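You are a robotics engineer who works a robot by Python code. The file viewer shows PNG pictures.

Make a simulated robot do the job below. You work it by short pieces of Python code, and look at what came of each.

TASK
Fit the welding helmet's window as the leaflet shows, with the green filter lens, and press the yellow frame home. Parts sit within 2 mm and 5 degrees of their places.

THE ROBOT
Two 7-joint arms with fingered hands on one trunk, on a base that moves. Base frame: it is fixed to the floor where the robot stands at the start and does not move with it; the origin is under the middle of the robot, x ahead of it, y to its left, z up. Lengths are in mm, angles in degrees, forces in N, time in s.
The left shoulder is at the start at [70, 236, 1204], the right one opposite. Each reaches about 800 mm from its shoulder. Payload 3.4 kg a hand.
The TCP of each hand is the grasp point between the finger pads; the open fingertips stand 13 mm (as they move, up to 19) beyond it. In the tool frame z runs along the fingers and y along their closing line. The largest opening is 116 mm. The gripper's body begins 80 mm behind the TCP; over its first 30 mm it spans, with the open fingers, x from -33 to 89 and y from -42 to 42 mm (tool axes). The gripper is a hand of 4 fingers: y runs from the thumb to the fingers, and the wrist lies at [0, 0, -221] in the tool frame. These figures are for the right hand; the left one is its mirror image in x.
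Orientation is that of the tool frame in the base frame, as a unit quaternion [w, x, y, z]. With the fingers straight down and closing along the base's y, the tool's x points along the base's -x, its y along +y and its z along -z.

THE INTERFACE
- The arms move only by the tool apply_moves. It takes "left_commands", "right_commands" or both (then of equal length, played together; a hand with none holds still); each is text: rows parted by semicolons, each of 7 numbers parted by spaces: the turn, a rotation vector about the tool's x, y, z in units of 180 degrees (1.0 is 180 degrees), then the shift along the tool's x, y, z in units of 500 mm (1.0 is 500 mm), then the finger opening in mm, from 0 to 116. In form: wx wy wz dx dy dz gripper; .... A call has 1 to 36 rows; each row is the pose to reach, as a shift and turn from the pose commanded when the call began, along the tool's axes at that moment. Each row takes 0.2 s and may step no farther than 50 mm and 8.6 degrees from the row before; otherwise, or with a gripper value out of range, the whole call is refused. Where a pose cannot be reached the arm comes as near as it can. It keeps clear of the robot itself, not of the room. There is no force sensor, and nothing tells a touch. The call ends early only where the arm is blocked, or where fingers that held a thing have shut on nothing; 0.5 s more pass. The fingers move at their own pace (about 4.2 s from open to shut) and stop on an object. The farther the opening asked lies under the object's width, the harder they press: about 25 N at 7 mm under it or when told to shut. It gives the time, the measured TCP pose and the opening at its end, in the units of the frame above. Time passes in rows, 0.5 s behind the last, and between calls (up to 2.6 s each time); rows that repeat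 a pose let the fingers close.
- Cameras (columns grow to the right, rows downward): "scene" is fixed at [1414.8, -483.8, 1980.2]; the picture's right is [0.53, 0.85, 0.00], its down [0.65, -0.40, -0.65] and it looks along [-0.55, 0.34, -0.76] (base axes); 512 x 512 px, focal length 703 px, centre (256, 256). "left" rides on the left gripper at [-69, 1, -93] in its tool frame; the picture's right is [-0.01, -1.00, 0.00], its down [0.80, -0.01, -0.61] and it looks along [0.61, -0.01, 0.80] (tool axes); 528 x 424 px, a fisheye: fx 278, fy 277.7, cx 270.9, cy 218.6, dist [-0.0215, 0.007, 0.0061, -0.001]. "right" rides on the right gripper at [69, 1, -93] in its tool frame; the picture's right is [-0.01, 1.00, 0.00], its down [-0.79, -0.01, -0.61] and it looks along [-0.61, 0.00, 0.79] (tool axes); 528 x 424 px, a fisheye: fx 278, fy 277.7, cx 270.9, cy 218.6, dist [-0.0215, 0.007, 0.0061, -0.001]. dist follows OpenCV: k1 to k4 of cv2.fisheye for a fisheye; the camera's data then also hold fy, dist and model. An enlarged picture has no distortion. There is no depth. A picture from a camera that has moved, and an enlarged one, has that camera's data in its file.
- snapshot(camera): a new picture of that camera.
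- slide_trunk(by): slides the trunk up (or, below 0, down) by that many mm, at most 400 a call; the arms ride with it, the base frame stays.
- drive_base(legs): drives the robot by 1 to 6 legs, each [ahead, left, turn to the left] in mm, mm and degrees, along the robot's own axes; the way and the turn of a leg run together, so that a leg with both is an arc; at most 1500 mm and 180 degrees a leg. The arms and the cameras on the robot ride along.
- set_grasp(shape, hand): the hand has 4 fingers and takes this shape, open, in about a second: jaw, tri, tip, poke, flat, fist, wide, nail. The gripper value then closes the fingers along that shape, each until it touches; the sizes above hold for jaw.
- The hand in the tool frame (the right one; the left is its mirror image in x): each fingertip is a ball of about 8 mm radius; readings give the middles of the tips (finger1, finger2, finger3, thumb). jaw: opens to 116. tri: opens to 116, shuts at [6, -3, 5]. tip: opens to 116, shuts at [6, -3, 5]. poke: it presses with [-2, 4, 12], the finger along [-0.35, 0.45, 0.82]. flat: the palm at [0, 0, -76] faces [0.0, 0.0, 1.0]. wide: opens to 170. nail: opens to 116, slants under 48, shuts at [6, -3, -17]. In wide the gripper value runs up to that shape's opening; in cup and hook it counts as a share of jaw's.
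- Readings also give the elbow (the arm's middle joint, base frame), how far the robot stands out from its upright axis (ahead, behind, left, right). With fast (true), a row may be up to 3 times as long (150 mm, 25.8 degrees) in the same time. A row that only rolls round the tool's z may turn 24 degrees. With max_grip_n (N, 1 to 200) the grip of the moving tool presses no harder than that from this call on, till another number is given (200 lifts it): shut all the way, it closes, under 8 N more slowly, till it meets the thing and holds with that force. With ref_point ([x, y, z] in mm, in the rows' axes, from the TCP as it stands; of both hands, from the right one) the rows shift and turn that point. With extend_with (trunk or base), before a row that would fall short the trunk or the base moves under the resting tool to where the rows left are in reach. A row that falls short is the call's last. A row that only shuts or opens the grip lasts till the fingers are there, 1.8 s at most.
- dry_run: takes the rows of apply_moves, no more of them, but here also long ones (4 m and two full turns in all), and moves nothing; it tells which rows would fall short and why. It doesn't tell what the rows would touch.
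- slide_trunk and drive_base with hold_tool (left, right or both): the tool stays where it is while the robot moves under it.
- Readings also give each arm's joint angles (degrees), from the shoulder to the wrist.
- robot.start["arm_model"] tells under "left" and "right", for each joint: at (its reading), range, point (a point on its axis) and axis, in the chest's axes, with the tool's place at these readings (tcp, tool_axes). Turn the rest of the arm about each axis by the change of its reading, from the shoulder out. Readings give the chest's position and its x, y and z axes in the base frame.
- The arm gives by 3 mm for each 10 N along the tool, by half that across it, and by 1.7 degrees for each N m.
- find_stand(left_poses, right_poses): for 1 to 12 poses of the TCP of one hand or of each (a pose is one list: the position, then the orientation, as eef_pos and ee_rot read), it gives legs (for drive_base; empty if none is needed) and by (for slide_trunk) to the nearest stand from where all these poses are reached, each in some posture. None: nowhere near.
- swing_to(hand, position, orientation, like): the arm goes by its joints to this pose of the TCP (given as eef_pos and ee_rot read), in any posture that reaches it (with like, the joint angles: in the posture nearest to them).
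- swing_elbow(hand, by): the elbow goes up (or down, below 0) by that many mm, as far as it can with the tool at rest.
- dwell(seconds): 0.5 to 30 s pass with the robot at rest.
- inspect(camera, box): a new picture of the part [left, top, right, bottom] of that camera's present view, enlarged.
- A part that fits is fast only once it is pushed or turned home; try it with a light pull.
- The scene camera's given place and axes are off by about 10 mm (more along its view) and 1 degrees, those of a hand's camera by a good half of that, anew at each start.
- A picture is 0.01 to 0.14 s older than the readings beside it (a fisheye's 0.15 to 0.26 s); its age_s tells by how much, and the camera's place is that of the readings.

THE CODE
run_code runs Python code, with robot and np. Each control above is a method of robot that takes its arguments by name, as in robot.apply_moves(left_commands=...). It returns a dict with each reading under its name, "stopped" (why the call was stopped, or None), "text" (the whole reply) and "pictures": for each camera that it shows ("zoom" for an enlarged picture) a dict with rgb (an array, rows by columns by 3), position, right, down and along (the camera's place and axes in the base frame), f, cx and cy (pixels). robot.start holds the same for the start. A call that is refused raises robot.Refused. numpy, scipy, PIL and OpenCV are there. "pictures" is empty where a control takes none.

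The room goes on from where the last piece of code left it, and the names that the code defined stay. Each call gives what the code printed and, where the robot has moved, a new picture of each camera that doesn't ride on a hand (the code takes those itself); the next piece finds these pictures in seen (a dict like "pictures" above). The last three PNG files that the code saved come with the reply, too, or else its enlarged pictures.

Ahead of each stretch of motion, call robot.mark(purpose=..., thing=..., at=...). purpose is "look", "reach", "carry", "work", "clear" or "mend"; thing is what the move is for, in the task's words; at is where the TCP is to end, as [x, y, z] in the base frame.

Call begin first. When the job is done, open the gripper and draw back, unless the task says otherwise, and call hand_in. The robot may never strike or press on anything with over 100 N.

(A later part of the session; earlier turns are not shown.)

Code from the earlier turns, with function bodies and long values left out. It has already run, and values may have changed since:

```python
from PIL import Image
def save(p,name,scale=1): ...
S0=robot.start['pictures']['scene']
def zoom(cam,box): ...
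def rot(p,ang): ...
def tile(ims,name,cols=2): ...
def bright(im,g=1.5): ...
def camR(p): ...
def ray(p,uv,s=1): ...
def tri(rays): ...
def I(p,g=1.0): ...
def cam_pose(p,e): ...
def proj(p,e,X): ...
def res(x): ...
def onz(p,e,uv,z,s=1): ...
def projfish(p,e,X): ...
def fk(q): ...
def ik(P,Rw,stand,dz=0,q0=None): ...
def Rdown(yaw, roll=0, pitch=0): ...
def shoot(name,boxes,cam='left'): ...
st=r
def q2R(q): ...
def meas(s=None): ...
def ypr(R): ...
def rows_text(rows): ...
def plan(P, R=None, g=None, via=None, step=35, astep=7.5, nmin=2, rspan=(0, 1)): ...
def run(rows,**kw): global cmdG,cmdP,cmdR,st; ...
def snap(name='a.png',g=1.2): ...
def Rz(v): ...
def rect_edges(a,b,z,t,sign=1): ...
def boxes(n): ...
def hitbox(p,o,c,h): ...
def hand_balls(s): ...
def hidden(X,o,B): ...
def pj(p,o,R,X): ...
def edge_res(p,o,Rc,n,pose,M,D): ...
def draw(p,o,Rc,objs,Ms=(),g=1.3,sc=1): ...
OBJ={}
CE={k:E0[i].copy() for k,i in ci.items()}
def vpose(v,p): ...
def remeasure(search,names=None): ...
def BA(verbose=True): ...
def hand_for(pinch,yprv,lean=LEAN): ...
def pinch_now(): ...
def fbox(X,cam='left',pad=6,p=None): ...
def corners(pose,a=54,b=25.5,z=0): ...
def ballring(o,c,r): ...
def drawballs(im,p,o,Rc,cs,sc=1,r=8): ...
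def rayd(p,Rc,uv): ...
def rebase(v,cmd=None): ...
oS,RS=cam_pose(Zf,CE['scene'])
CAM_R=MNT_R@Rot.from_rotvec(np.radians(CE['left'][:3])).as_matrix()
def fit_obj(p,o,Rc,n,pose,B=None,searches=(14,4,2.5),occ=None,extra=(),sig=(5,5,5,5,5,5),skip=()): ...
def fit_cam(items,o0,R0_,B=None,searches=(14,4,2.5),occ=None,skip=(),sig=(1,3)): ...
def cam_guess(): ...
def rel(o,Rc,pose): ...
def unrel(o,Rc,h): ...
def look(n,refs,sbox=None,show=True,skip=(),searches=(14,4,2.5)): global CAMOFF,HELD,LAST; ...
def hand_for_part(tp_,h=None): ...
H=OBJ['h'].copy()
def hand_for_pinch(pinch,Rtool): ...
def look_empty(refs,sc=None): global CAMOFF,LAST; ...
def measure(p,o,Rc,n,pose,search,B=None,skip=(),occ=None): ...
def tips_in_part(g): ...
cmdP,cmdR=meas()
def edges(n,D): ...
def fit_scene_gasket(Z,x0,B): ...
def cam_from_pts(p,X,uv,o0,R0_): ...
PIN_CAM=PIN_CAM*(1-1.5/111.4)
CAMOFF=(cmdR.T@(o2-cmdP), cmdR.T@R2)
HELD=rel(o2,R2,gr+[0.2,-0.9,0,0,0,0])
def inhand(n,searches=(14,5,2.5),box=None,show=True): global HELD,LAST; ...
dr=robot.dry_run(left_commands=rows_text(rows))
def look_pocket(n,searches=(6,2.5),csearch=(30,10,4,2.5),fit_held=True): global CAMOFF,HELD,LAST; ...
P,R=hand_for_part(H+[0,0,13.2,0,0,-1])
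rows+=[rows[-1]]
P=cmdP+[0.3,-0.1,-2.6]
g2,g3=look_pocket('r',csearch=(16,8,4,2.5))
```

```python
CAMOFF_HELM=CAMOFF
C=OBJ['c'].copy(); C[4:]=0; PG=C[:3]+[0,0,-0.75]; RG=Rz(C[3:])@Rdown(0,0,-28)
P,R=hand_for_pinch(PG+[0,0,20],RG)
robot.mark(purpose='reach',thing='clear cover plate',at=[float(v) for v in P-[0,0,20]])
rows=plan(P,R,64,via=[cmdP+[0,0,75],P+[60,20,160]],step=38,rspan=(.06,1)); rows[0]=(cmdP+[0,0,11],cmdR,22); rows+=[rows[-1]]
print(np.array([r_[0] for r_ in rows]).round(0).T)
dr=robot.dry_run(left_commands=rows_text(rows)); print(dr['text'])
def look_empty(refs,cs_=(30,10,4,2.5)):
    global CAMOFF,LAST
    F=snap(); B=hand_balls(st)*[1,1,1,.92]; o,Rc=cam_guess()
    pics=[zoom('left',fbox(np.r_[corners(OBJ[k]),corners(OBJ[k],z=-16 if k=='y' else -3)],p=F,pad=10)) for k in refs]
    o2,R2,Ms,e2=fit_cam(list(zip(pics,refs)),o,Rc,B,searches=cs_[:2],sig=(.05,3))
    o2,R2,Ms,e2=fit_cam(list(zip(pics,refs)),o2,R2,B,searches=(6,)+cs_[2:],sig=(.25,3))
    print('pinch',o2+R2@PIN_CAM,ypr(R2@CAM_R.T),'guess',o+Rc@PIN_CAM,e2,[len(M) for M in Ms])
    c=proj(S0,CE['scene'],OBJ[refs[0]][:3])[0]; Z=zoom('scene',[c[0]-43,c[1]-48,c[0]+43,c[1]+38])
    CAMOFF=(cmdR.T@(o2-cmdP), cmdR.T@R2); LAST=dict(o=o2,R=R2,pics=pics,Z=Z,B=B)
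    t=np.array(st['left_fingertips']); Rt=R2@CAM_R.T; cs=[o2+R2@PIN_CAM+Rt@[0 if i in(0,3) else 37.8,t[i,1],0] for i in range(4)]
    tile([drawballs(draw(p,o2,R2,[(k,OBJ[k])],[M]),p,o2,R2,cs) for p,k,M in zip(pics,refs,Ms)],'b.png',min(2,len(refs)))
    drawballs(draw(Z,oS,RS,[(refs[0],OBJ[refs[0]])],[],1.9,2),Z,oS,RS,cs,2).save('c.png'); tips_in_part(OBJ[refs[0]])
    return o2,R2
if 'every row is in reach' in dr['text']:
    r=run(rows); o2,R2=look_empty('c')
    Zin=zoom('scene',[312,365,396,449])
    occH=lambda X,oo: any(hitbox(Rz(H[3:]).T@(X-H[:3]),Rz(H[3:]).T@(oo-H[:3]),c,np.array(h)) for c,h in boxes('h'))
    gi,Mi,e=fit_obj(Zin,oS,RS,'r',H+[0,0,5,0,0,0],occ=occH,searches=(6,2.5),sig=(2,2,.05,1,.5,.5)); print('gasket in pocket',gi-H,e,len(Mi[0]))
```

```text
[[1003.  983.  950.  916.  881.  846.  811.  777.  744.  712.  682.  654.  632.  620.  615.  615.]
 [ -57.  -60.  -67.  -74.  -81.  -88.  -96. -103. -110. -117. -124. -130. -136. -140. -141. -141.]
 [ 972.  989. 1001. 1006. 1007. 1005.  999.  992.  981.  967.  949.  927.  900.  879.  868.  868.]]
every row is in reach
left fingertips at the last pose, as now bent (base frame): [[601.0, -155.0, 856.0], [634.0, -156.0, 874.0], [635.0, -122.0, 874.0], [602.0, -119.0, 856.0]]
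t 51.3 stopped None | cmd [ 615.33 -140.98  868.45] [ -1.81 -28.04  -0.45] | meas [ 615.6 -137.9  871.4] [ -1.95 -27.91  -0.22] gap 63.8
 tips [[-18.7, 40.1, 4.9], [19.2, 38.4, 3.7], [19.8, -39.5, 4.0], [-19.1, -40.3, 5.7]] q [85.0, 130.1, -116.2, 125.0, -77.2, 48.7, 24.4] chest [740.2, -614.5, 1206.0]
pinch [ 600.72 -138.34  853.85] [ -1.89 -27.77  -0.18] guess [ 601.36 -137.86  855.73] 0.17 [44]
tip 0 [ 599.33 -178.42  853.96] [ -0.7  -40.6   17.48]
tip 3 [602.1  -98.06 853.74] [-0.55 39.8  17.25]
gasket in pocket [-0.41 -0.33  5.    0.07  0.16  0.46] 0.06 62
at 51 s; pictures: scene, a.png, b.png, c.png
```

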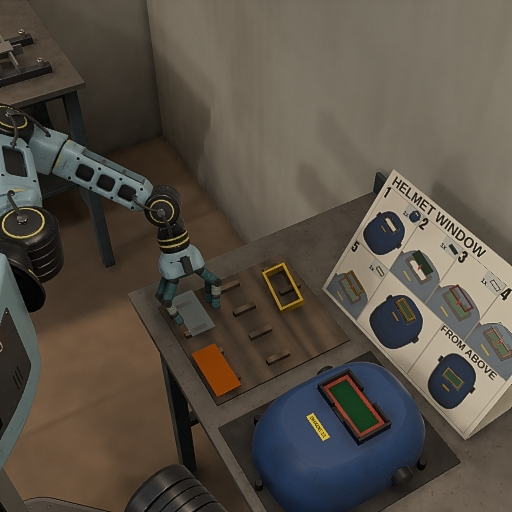

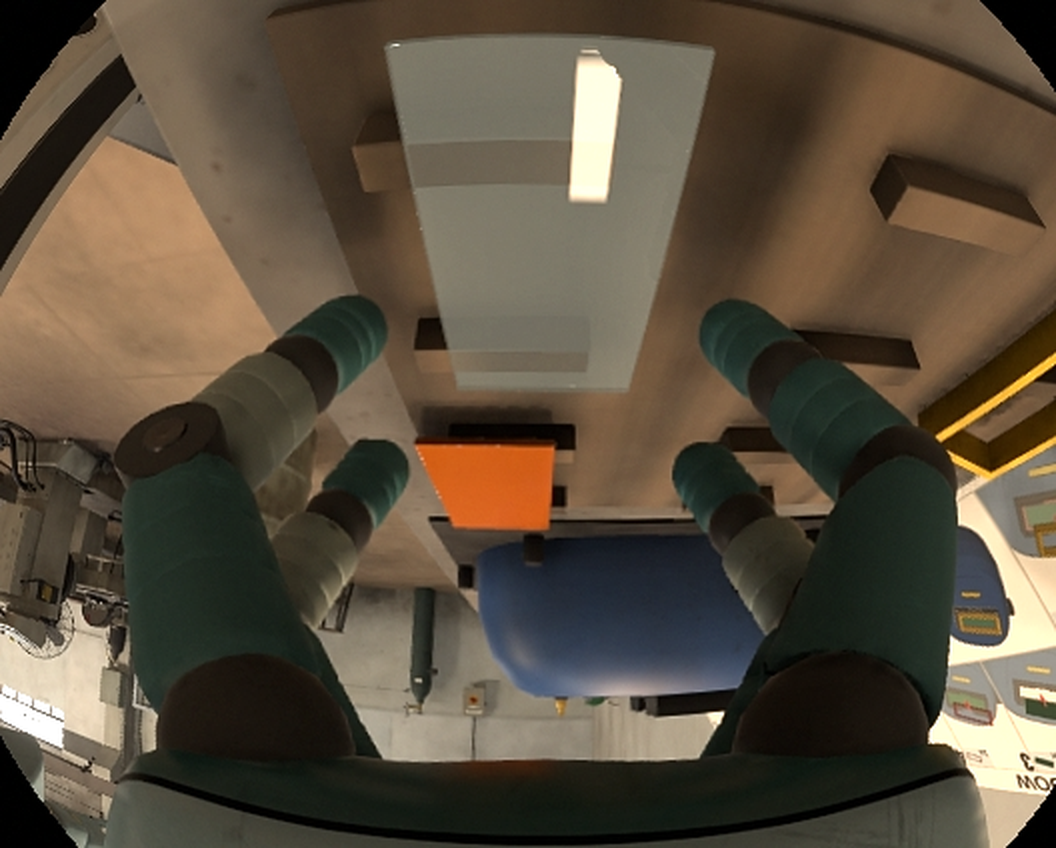

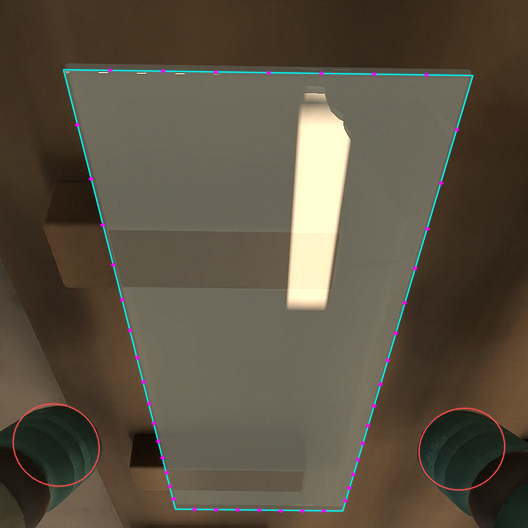

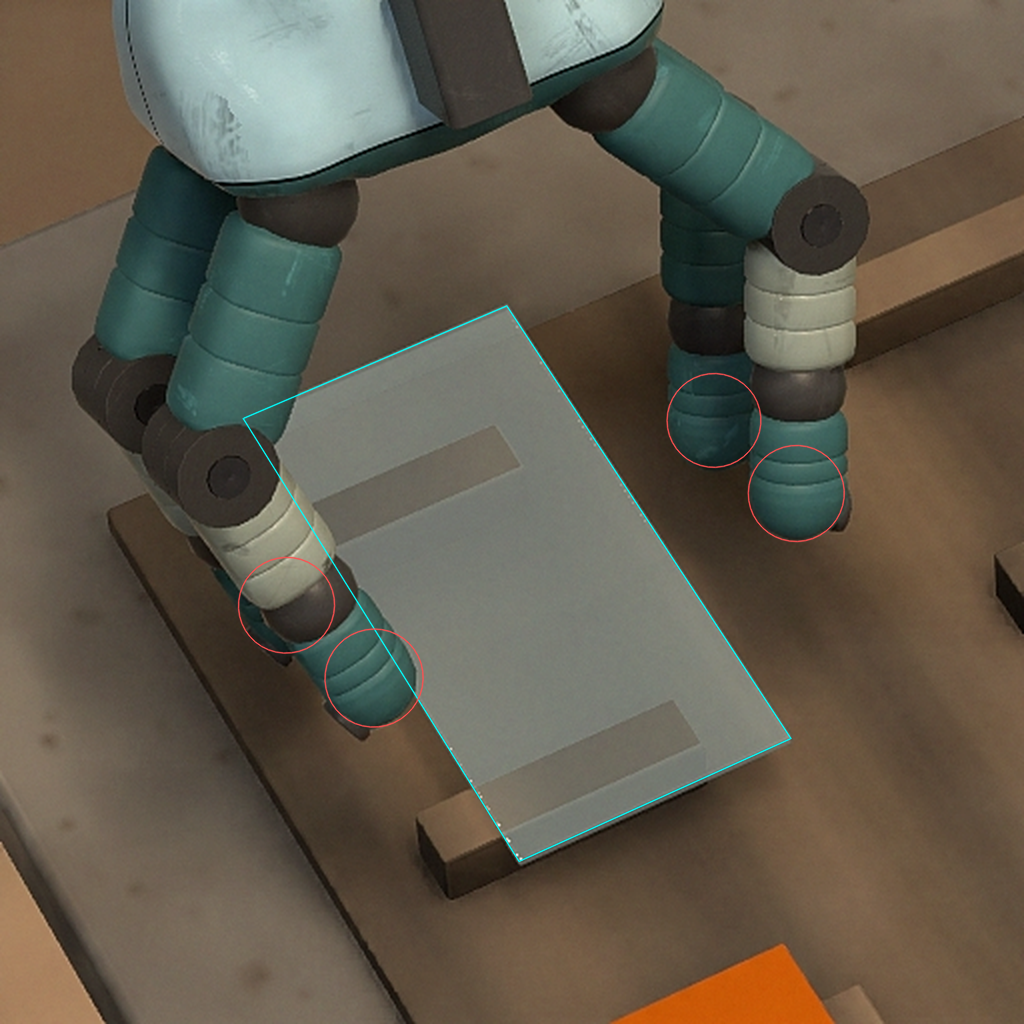

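```python
dv=PG-(o2+R2@PIN_CAM)
rows=plan(cmdP+dv,cmdR,58,step=7); rows+=[rows[-1]]
r=run(rows); o2,R2=look_empty('c',(16,8,4,2.5))
```

```text
t 52.6 stopped None | cmd [ 615.97 -140.5   850.33] [ -1.81 -28.04  -0.45] | meas [ 616.2 -136.6  850.9] [ -1.92 -27.91  -0.35] gap 57.6
 tips [[-19.2, 37.7, 5.1], [19.0, 36.9, 3.4], [19.3, -36.2, 4.1], [-18.3, -37.0, 5.2]] q [85.5, 128.1, -119.3, 123.2, -77.7, 46.1, 23.8] chest [739.0, -614.5, 1203.1]
pinch [ 601.93 -137.28  835.92] [ -1.87 -27.83  -0.08] guess [ 601.36 -137.86  835.73] 0.15 [44]
tip 0 [ 600.68 -174.96  835.96] [  0.53 -37.11  -0.52]
tip 3 [ 603.16 -100.31  835.87] [ 0.57 37.59 -0.61]
at 53 s; pictures: scene, a.png, b.png, c.png
```

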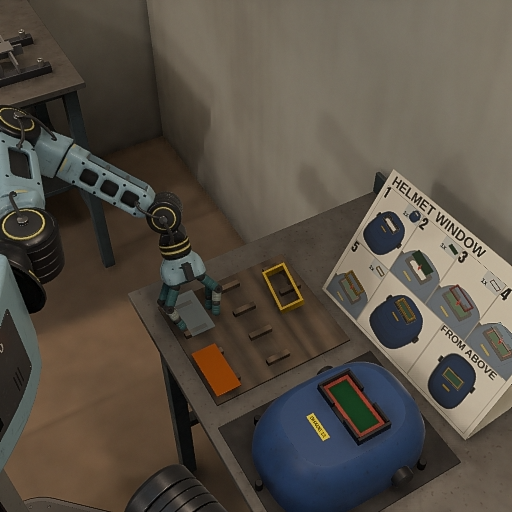

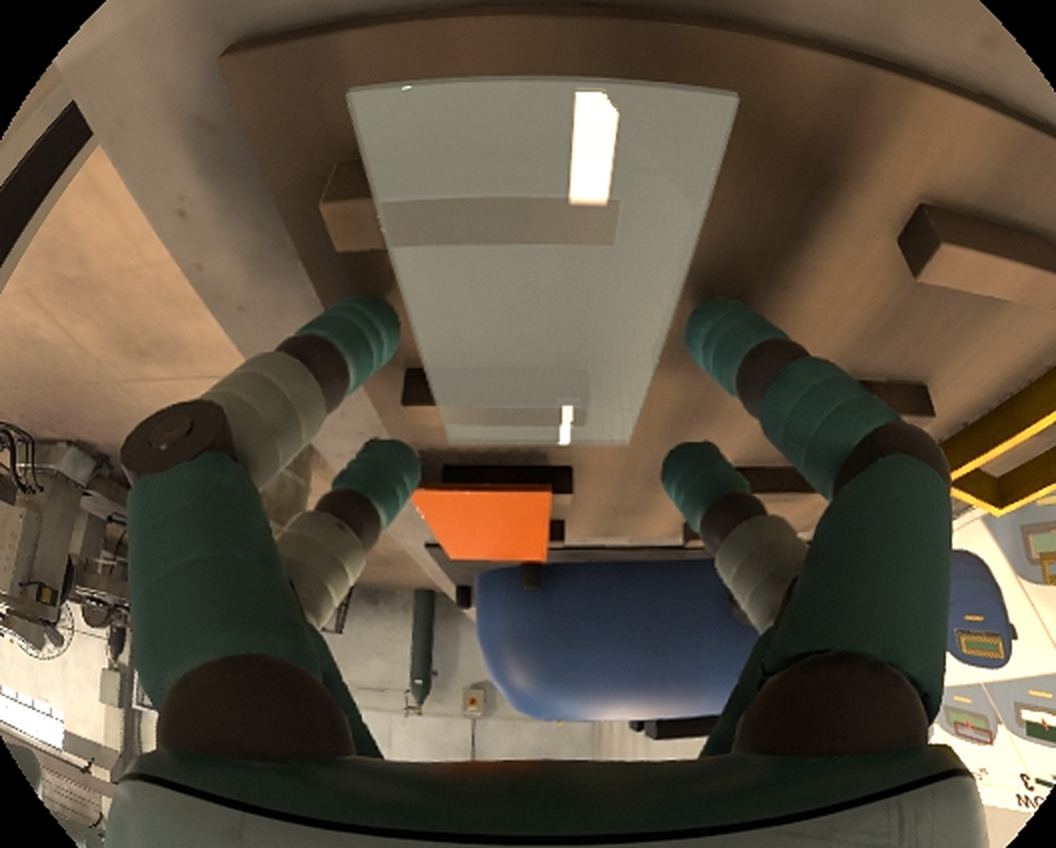

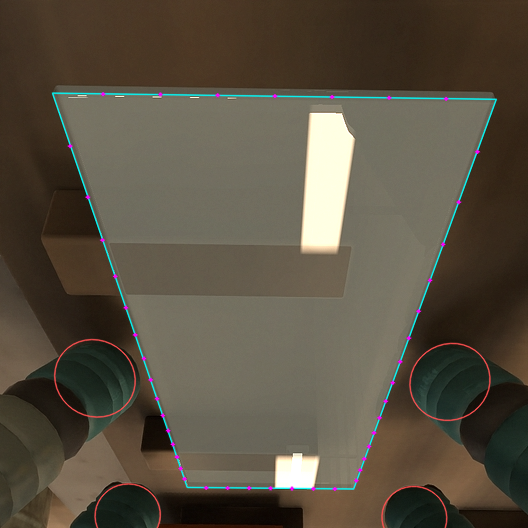

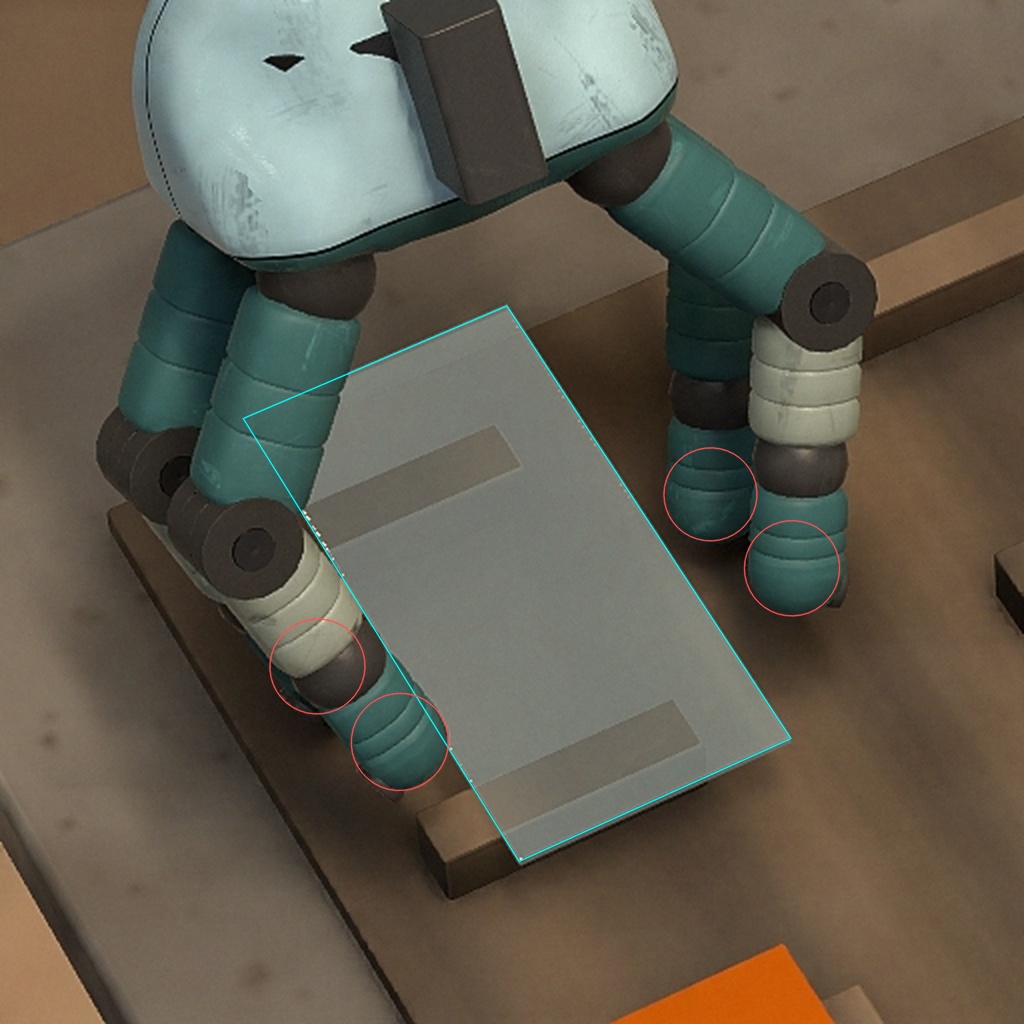

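```python
HELD=rel(o2,R2,C)
r=run([(cmdP,cmdR,46)]*2)
t=st['left_fingertips']
if not r['stopped'] and t[0][1]-t[3][1]>61:
    robot.mark(purpose='carry',thing='clear cover plate',at=[1002,-33,958])
    r=run(plan(cmdP+[0,0,24],step=9))
g1=inhand('c')
```

```text
t 54.1 stopped None | cmd [ 615.97 -140.5   850.33] [ -1.81 -28.04  -0.45] | meas [ 616.5 -137.5  849.9] [ -1.92 -27.77  -0.35] gap 43.9
 tips [[-19.1, 32.7, 5.0], [19.4, 26.2, 3.6], [18.3, -26.1, 4.3], [-19.0, -31.0, 4.8]] q [85.5, 128.0, -119.4, 123.2, -77.8, 46.0, 24.0] chest [739.0, -614.5, 1203.1]
t 55.4 stopped None | cmd [ 615.97 -140.5   874.33] [ -1.81 -28.04  -0.45] | meas [ 617.5 -138.2  874.9] [ -1.92 -27.77  -0.35] gap 45.5
 tips [[-19.1, 33.4, 4.9], [19.0, 28.9, 5.2], [18.7, -28.9, 3.7], [-18.6, -31.5, 4.8]] q [84.1, 130.5, -114.2, 125.9, -76.5, 49.5, 25.1] chest [739.0, -614.5, 1203.1]
in hand [ 600.83 -137.8   860.92   -1.82   -1.28    0.24] change [-0.53  0.07  0.43  0.05 -1.28  0.24] 0.22 39
tip 0 [ 600.82 -170.67  859.96] [  1.01 -32.86  -0.85]
tip 3 [ 602.98 -105.8   859.88] [ 1.11 32.04 -1.19]
at 55 s; pictures: scene, a.png, b.png
```

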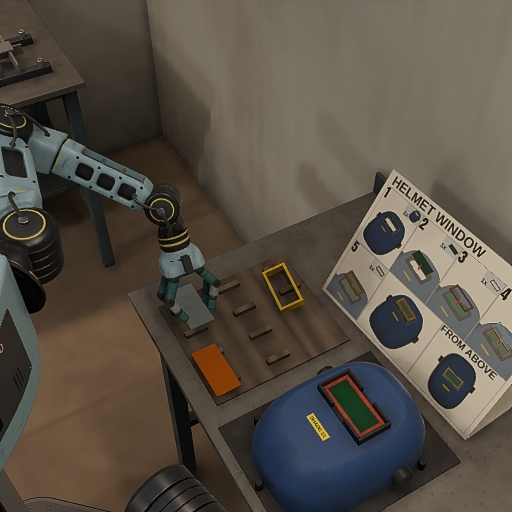

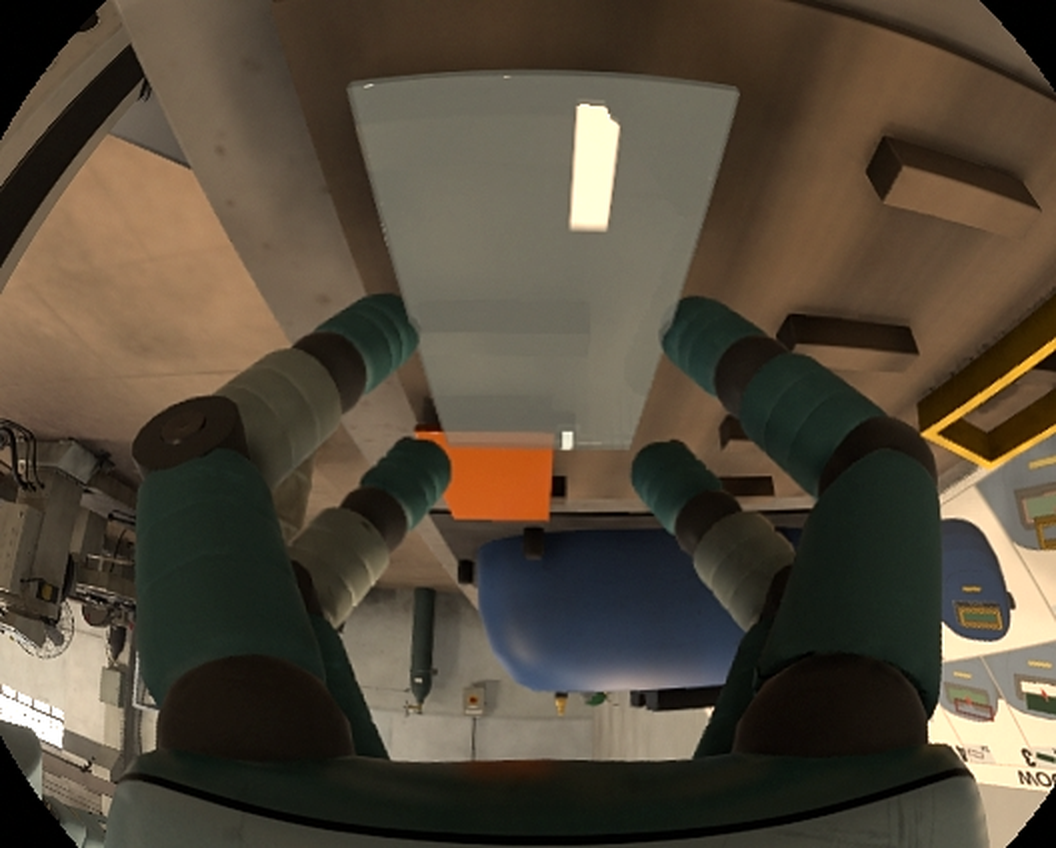

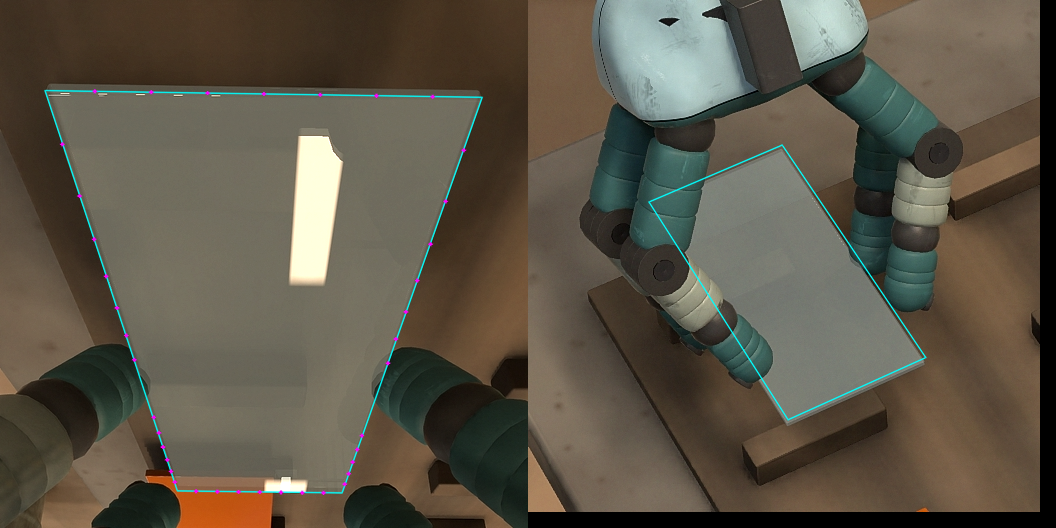

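```python
CAMOFF_PARTS=CAMOFF; CAMOFF=CAMOFF_HELM
P,R=hand_for_part(H+[0,0,25,0,0,0]); print(P,ypr(R))
rows=plan(P,R,via=[cmdP+[30,15,150],P+[-90,-10,50]],step=36); rows+=[rows[-1]]
print(len(rows)); print(np.array([r_[0] for r_ in rows]).round(0).T)
dr=robot.dry_run(left_commands=rows_text(rows)); print(dr['text'])
if 'every row is in reach' in dr['text']:
    r=run(rows); g2,g3=look_pocket('c',searches=(8,2.5))
```

```text
[1002.35  -34.61  972.06] [ -1.74 -26.59  -0.8 ]
16
[[ 619.  627.  647.  673.  703.  734.  767.  801.  835.  869.  903.  937.  970.  992. 1002. 1002.]
 [-139. -136. -129. -120. -111. -101.  -91.  -82.  -72.  -63.  -55.  -47.  -40.  -36.  -35.  -35.]
 [ 886.  907.  935.  958.  974.  987.  995. 1000. 1002. 1002. 1000.  994.  986.  977.  972.  972.]]
every row is in reach
left fingertips at the last pose, as now bent (base frame): [[987.0, -65.0, 959.0], [1022.0, -62.0, 976.0], [1023.0, -4.0, 976.0], [990.0, 0.0, 958.0]]
t 59.7 stopped None | cmd [1002.35  -34.61  972.06] [ -1.74 -26.59  -0.8 ] | meas [1003.1  -33.2  970.5] [ -1.89 -26.39  -0.97] gap 45.5
 tips [[-19.1, 33.4, 4.9], [19.0, 28.9, 5.2], [18.7, -28.9, 3.7], [-18.6, -31.5, 4.8]] q [84.9, 52.1, -88.9, 84.0, -84.3, 61.5, 72.3] chest [741.2, -613.3, 1205.2]
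in-hand change [-0.03  0.06  0.02  0.05 -0.02  0.07] 0.09 39
pinch [988.5  -32.52 956.82] [ -1.82 -26.62  -0.49] guess [988.07 -31.53 959.69] 0.08 [24]
part - pocket [ 0.39 -0.93 22.15 -0.05 -0.08 -0.06]
both cameras [ 0.42 -0.93 22.12 -0.05 -0.1  -0.04] 0.18 20
at 60 s; pictures: scene, a.png, b.png, c.png
```

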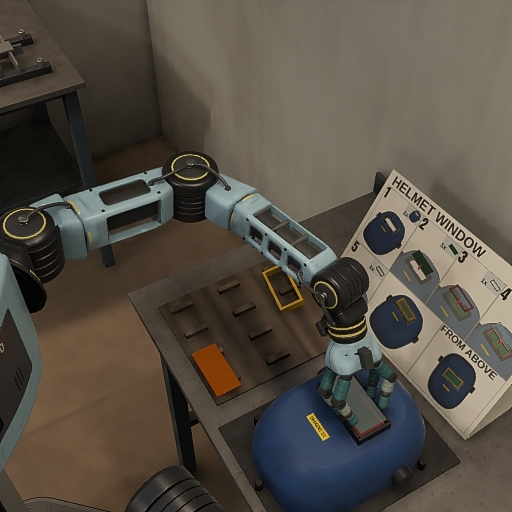

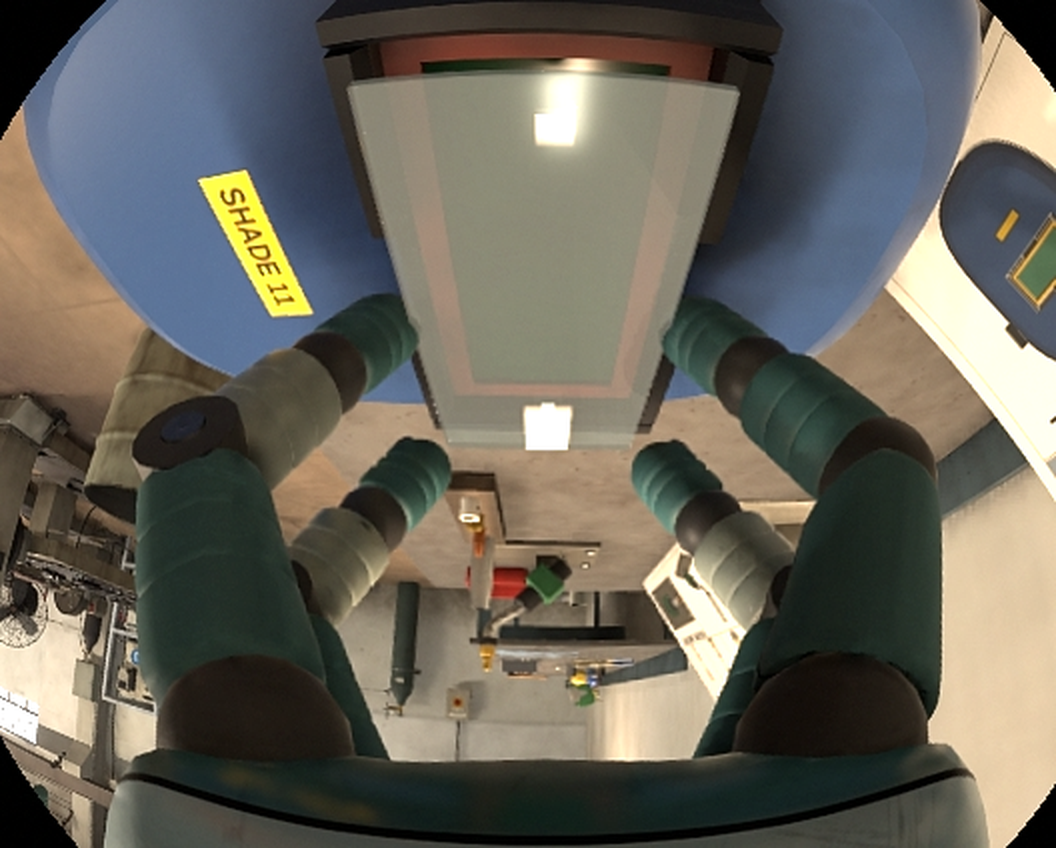

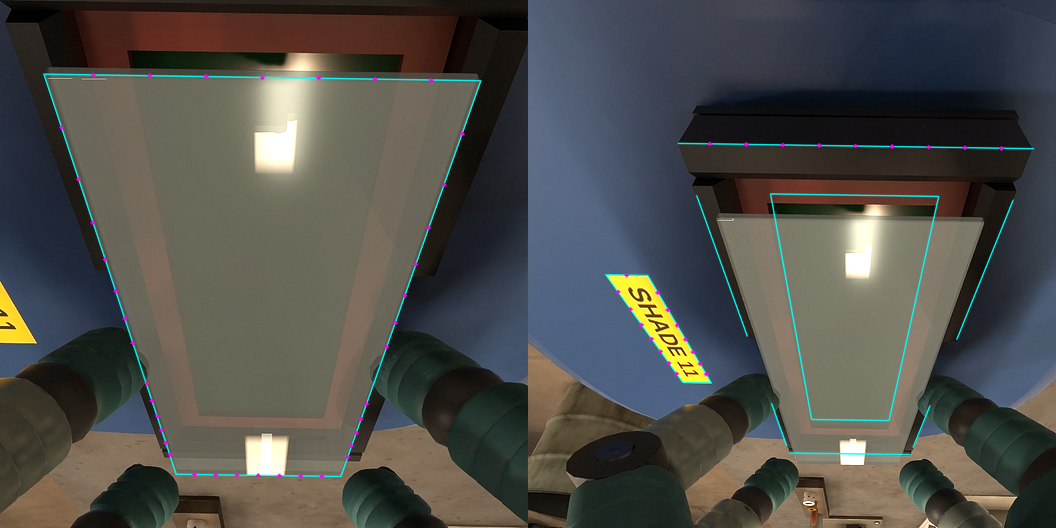

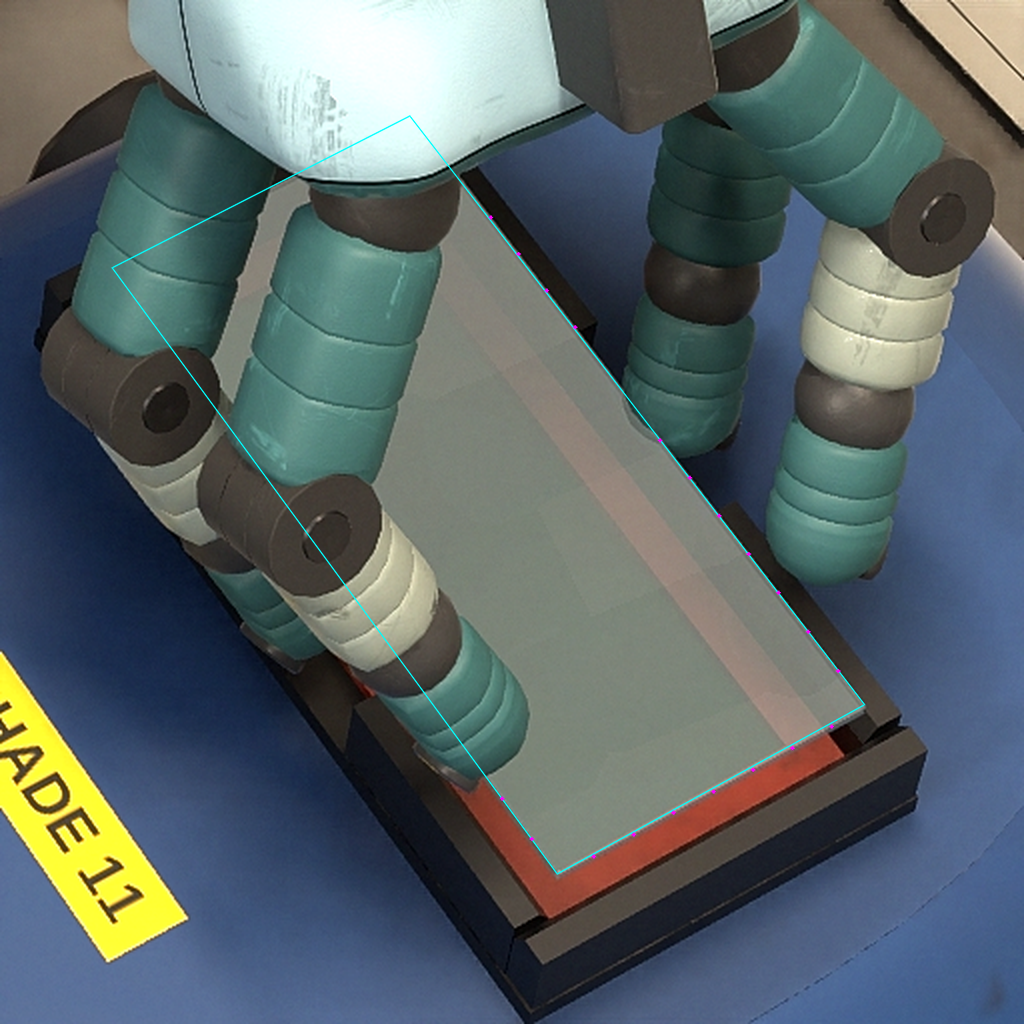

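```python
P,R=hand_for_part(H+[0,0,9.5,0,0,0])
rows=plan(P,R,via=[np.r_[P[:2],cmdP[2]-3]],step=4); rows+=[rows[-1]]
r=run(rows); g2,g3=look_pocket('c',csearch=(16,8,4,2.5),fit_held=False)
```

```text
t 61.1 stopped None | cmd [1001.98  -33.68  959.39] [ -1.72 -26.51  -0.73] | meas [1003.4  -31.5  958.9] [ -1.89 -26.39  -0.97] gap 45.5
 tips [[-19.1, 33.4, 4.9], [19.0, 28.9, 5.2], [18.7, -28.9, 3.7], [-18.6, -31.5, 4.8]] q [83.7, 51.9, -89.2, 83.5, -84.7, 60.2, 71.8] chest [741.2, -613.4, 1205.2]
in-hand change [0. 0. 0. 0. 0. 0.] 0 0
pinch [988.36 -30.87 945.65] [ -1.84 -26.56  -0.8 ] guess [988.1  -31.59 944.17] 0.07 [44]
part - pocket [ 0.26  0.73 10.98 -0.2  -0.02 -0.34]
both cameras [ 0.29  0.41 11.23 -0.65  1.03 -0.16] 0.27 17
at 61 s; pictures: scene, a.png, b.png, c.png
```

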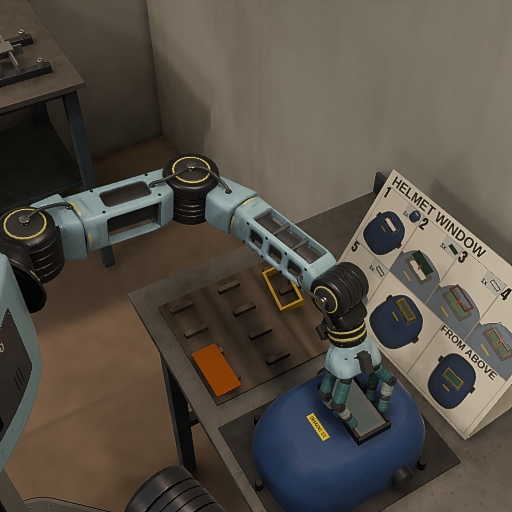

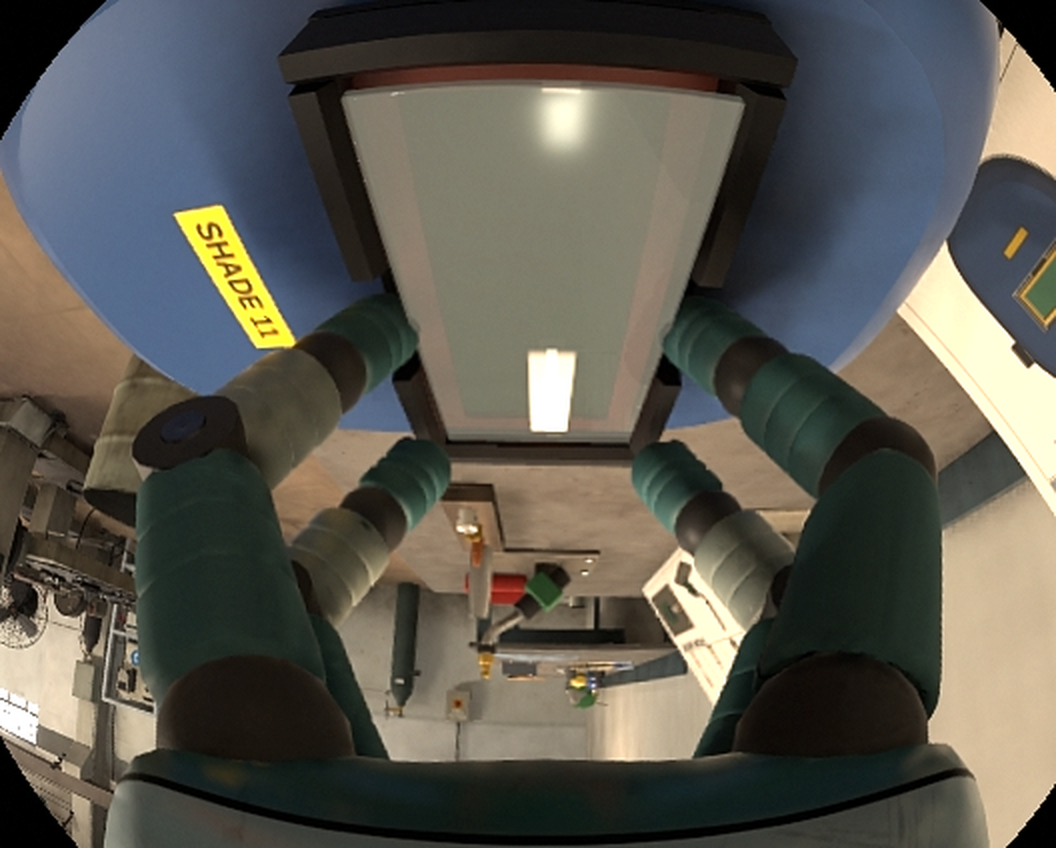

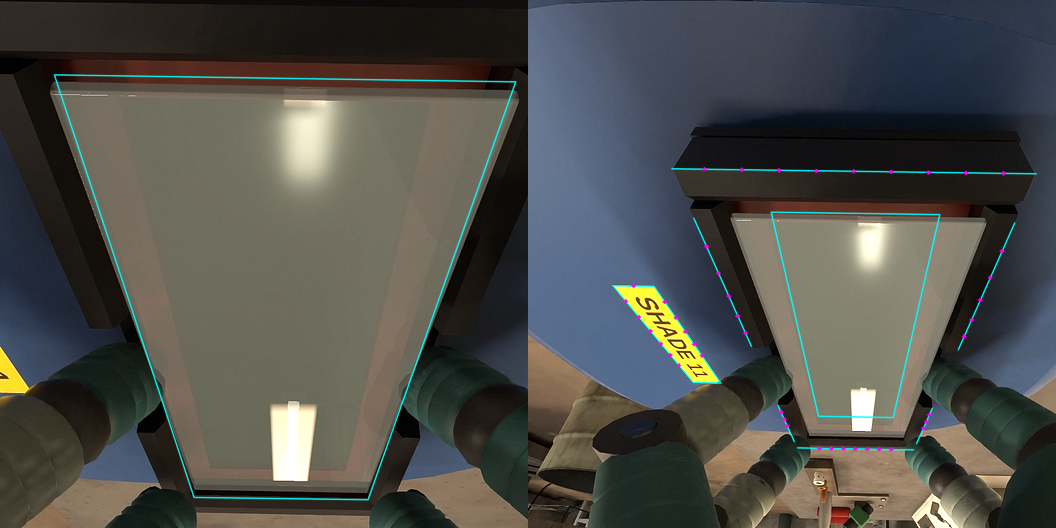

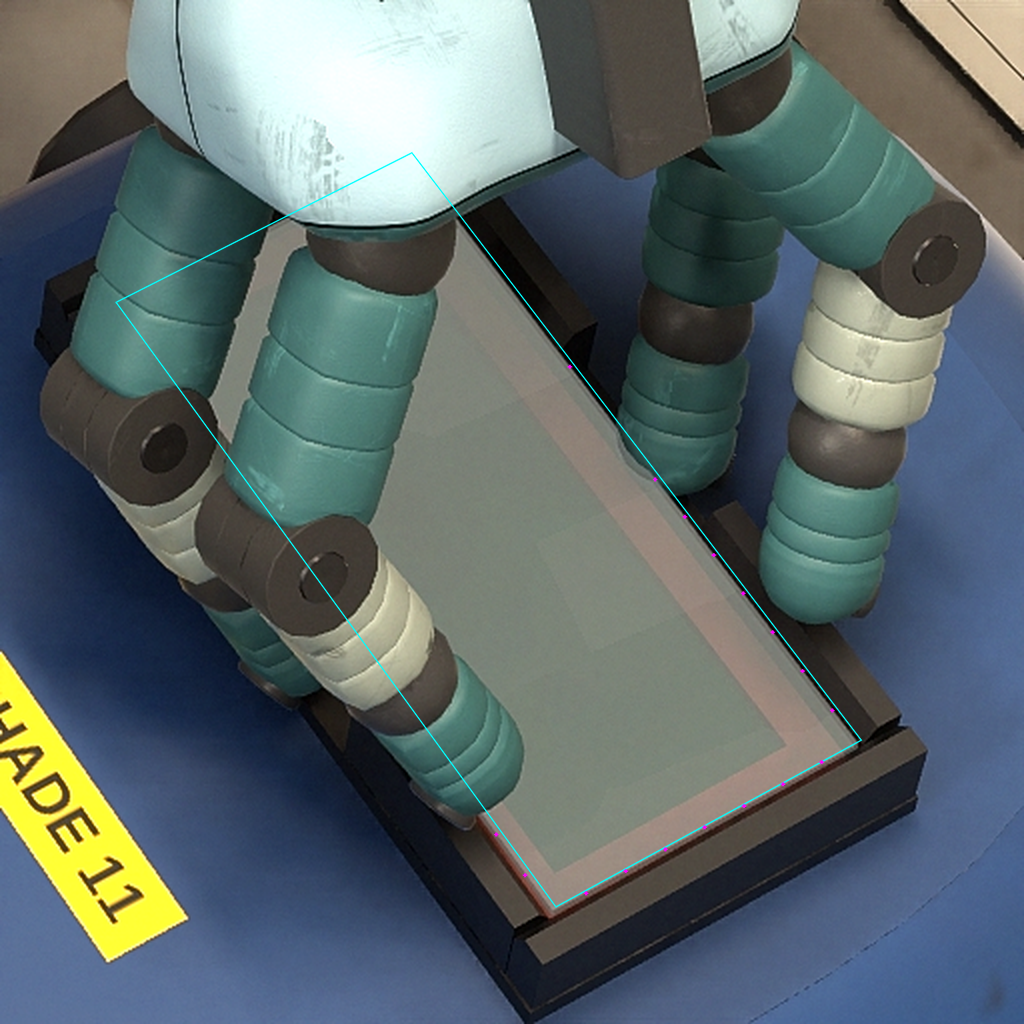

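```python
P=cmdP+[-0.1,-0.9,-1.4]
r=run([((cmdP+P)/2,cmdR,46),(P,cmdR,46)])
robot.mark(purpose='clear',thing='clear cover plate',at=[float(v) for v in cmdP+[0,0,14]])
r=run([(cmdP,cmdR,60)]); F=snap()
Zin=zoom('scene',[314,360,400,446]); draw(Zin,oS,RS,[('c',H+[0,0,6.5,0,0,0])],[],1.9,2).save('c.png')
B=hand_balls(st); p1=zoom('left',fbox(np.r_[corners(H,61,33,13),corners(H,61,33,0),corners(H+[0,-70,-3,0,0,0],25,7)],p=F))
o2,R2,Ms,e2=fit_cam([(p1,'h')],*cam_guess(),B,searches=(10,4,2.5),skip=(0,1,2,3),sig=(.3,3)); print(o2+R2@PIN_CAM,e2)
p2=zoom('left',[140,0,400,235]); draw(p2,o2,R2,[('c',H+[0,0,6.5,0,0,0])],[],1.6,2).save('b.png')
```

```text
t 61.9 stopped None | cmd [1001.88  -34.58  957.99] [ -1.72 -26.51  -0.73] | meas [1003.1  -31.9  958.5] [ -1.89 -26.39  -0.97] gap 45.5
 tips [[-19.1, 33.4, 4.9], [19.0, 28.9, 5.2], [18.7, -28.9, 3.7], [-17.9, -32.5, 5.0]] q [83.6, 52.0, -89.2, 83.7, -84.8, 60.1, 71.9] chest [741.2, -613.5, 1205.2]
t 63.2 stopped None | cmd [1001.88  -34.58  957.99] [ -1.72 -26.51  -0.73] | meas [1003.   -32.4  956.9] [ -1.89 -26.39  -0.97] gap 60.4
 tips [[-19.2, 37.9, 4.6], [19.3, 38.4, 4.7], [19.3, -37.1, 2.9], [-19.4, -37.7, 5.5]] q [83.5, 51.9, -89.2, 83.6, -84.8, 60.0, 71.8] chest [741.2, -613.5, 1205.2]
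[987.64 -31.38 943.01] 0.08
at 63 s; pictures: scene, a.png, c.png, b.png
```

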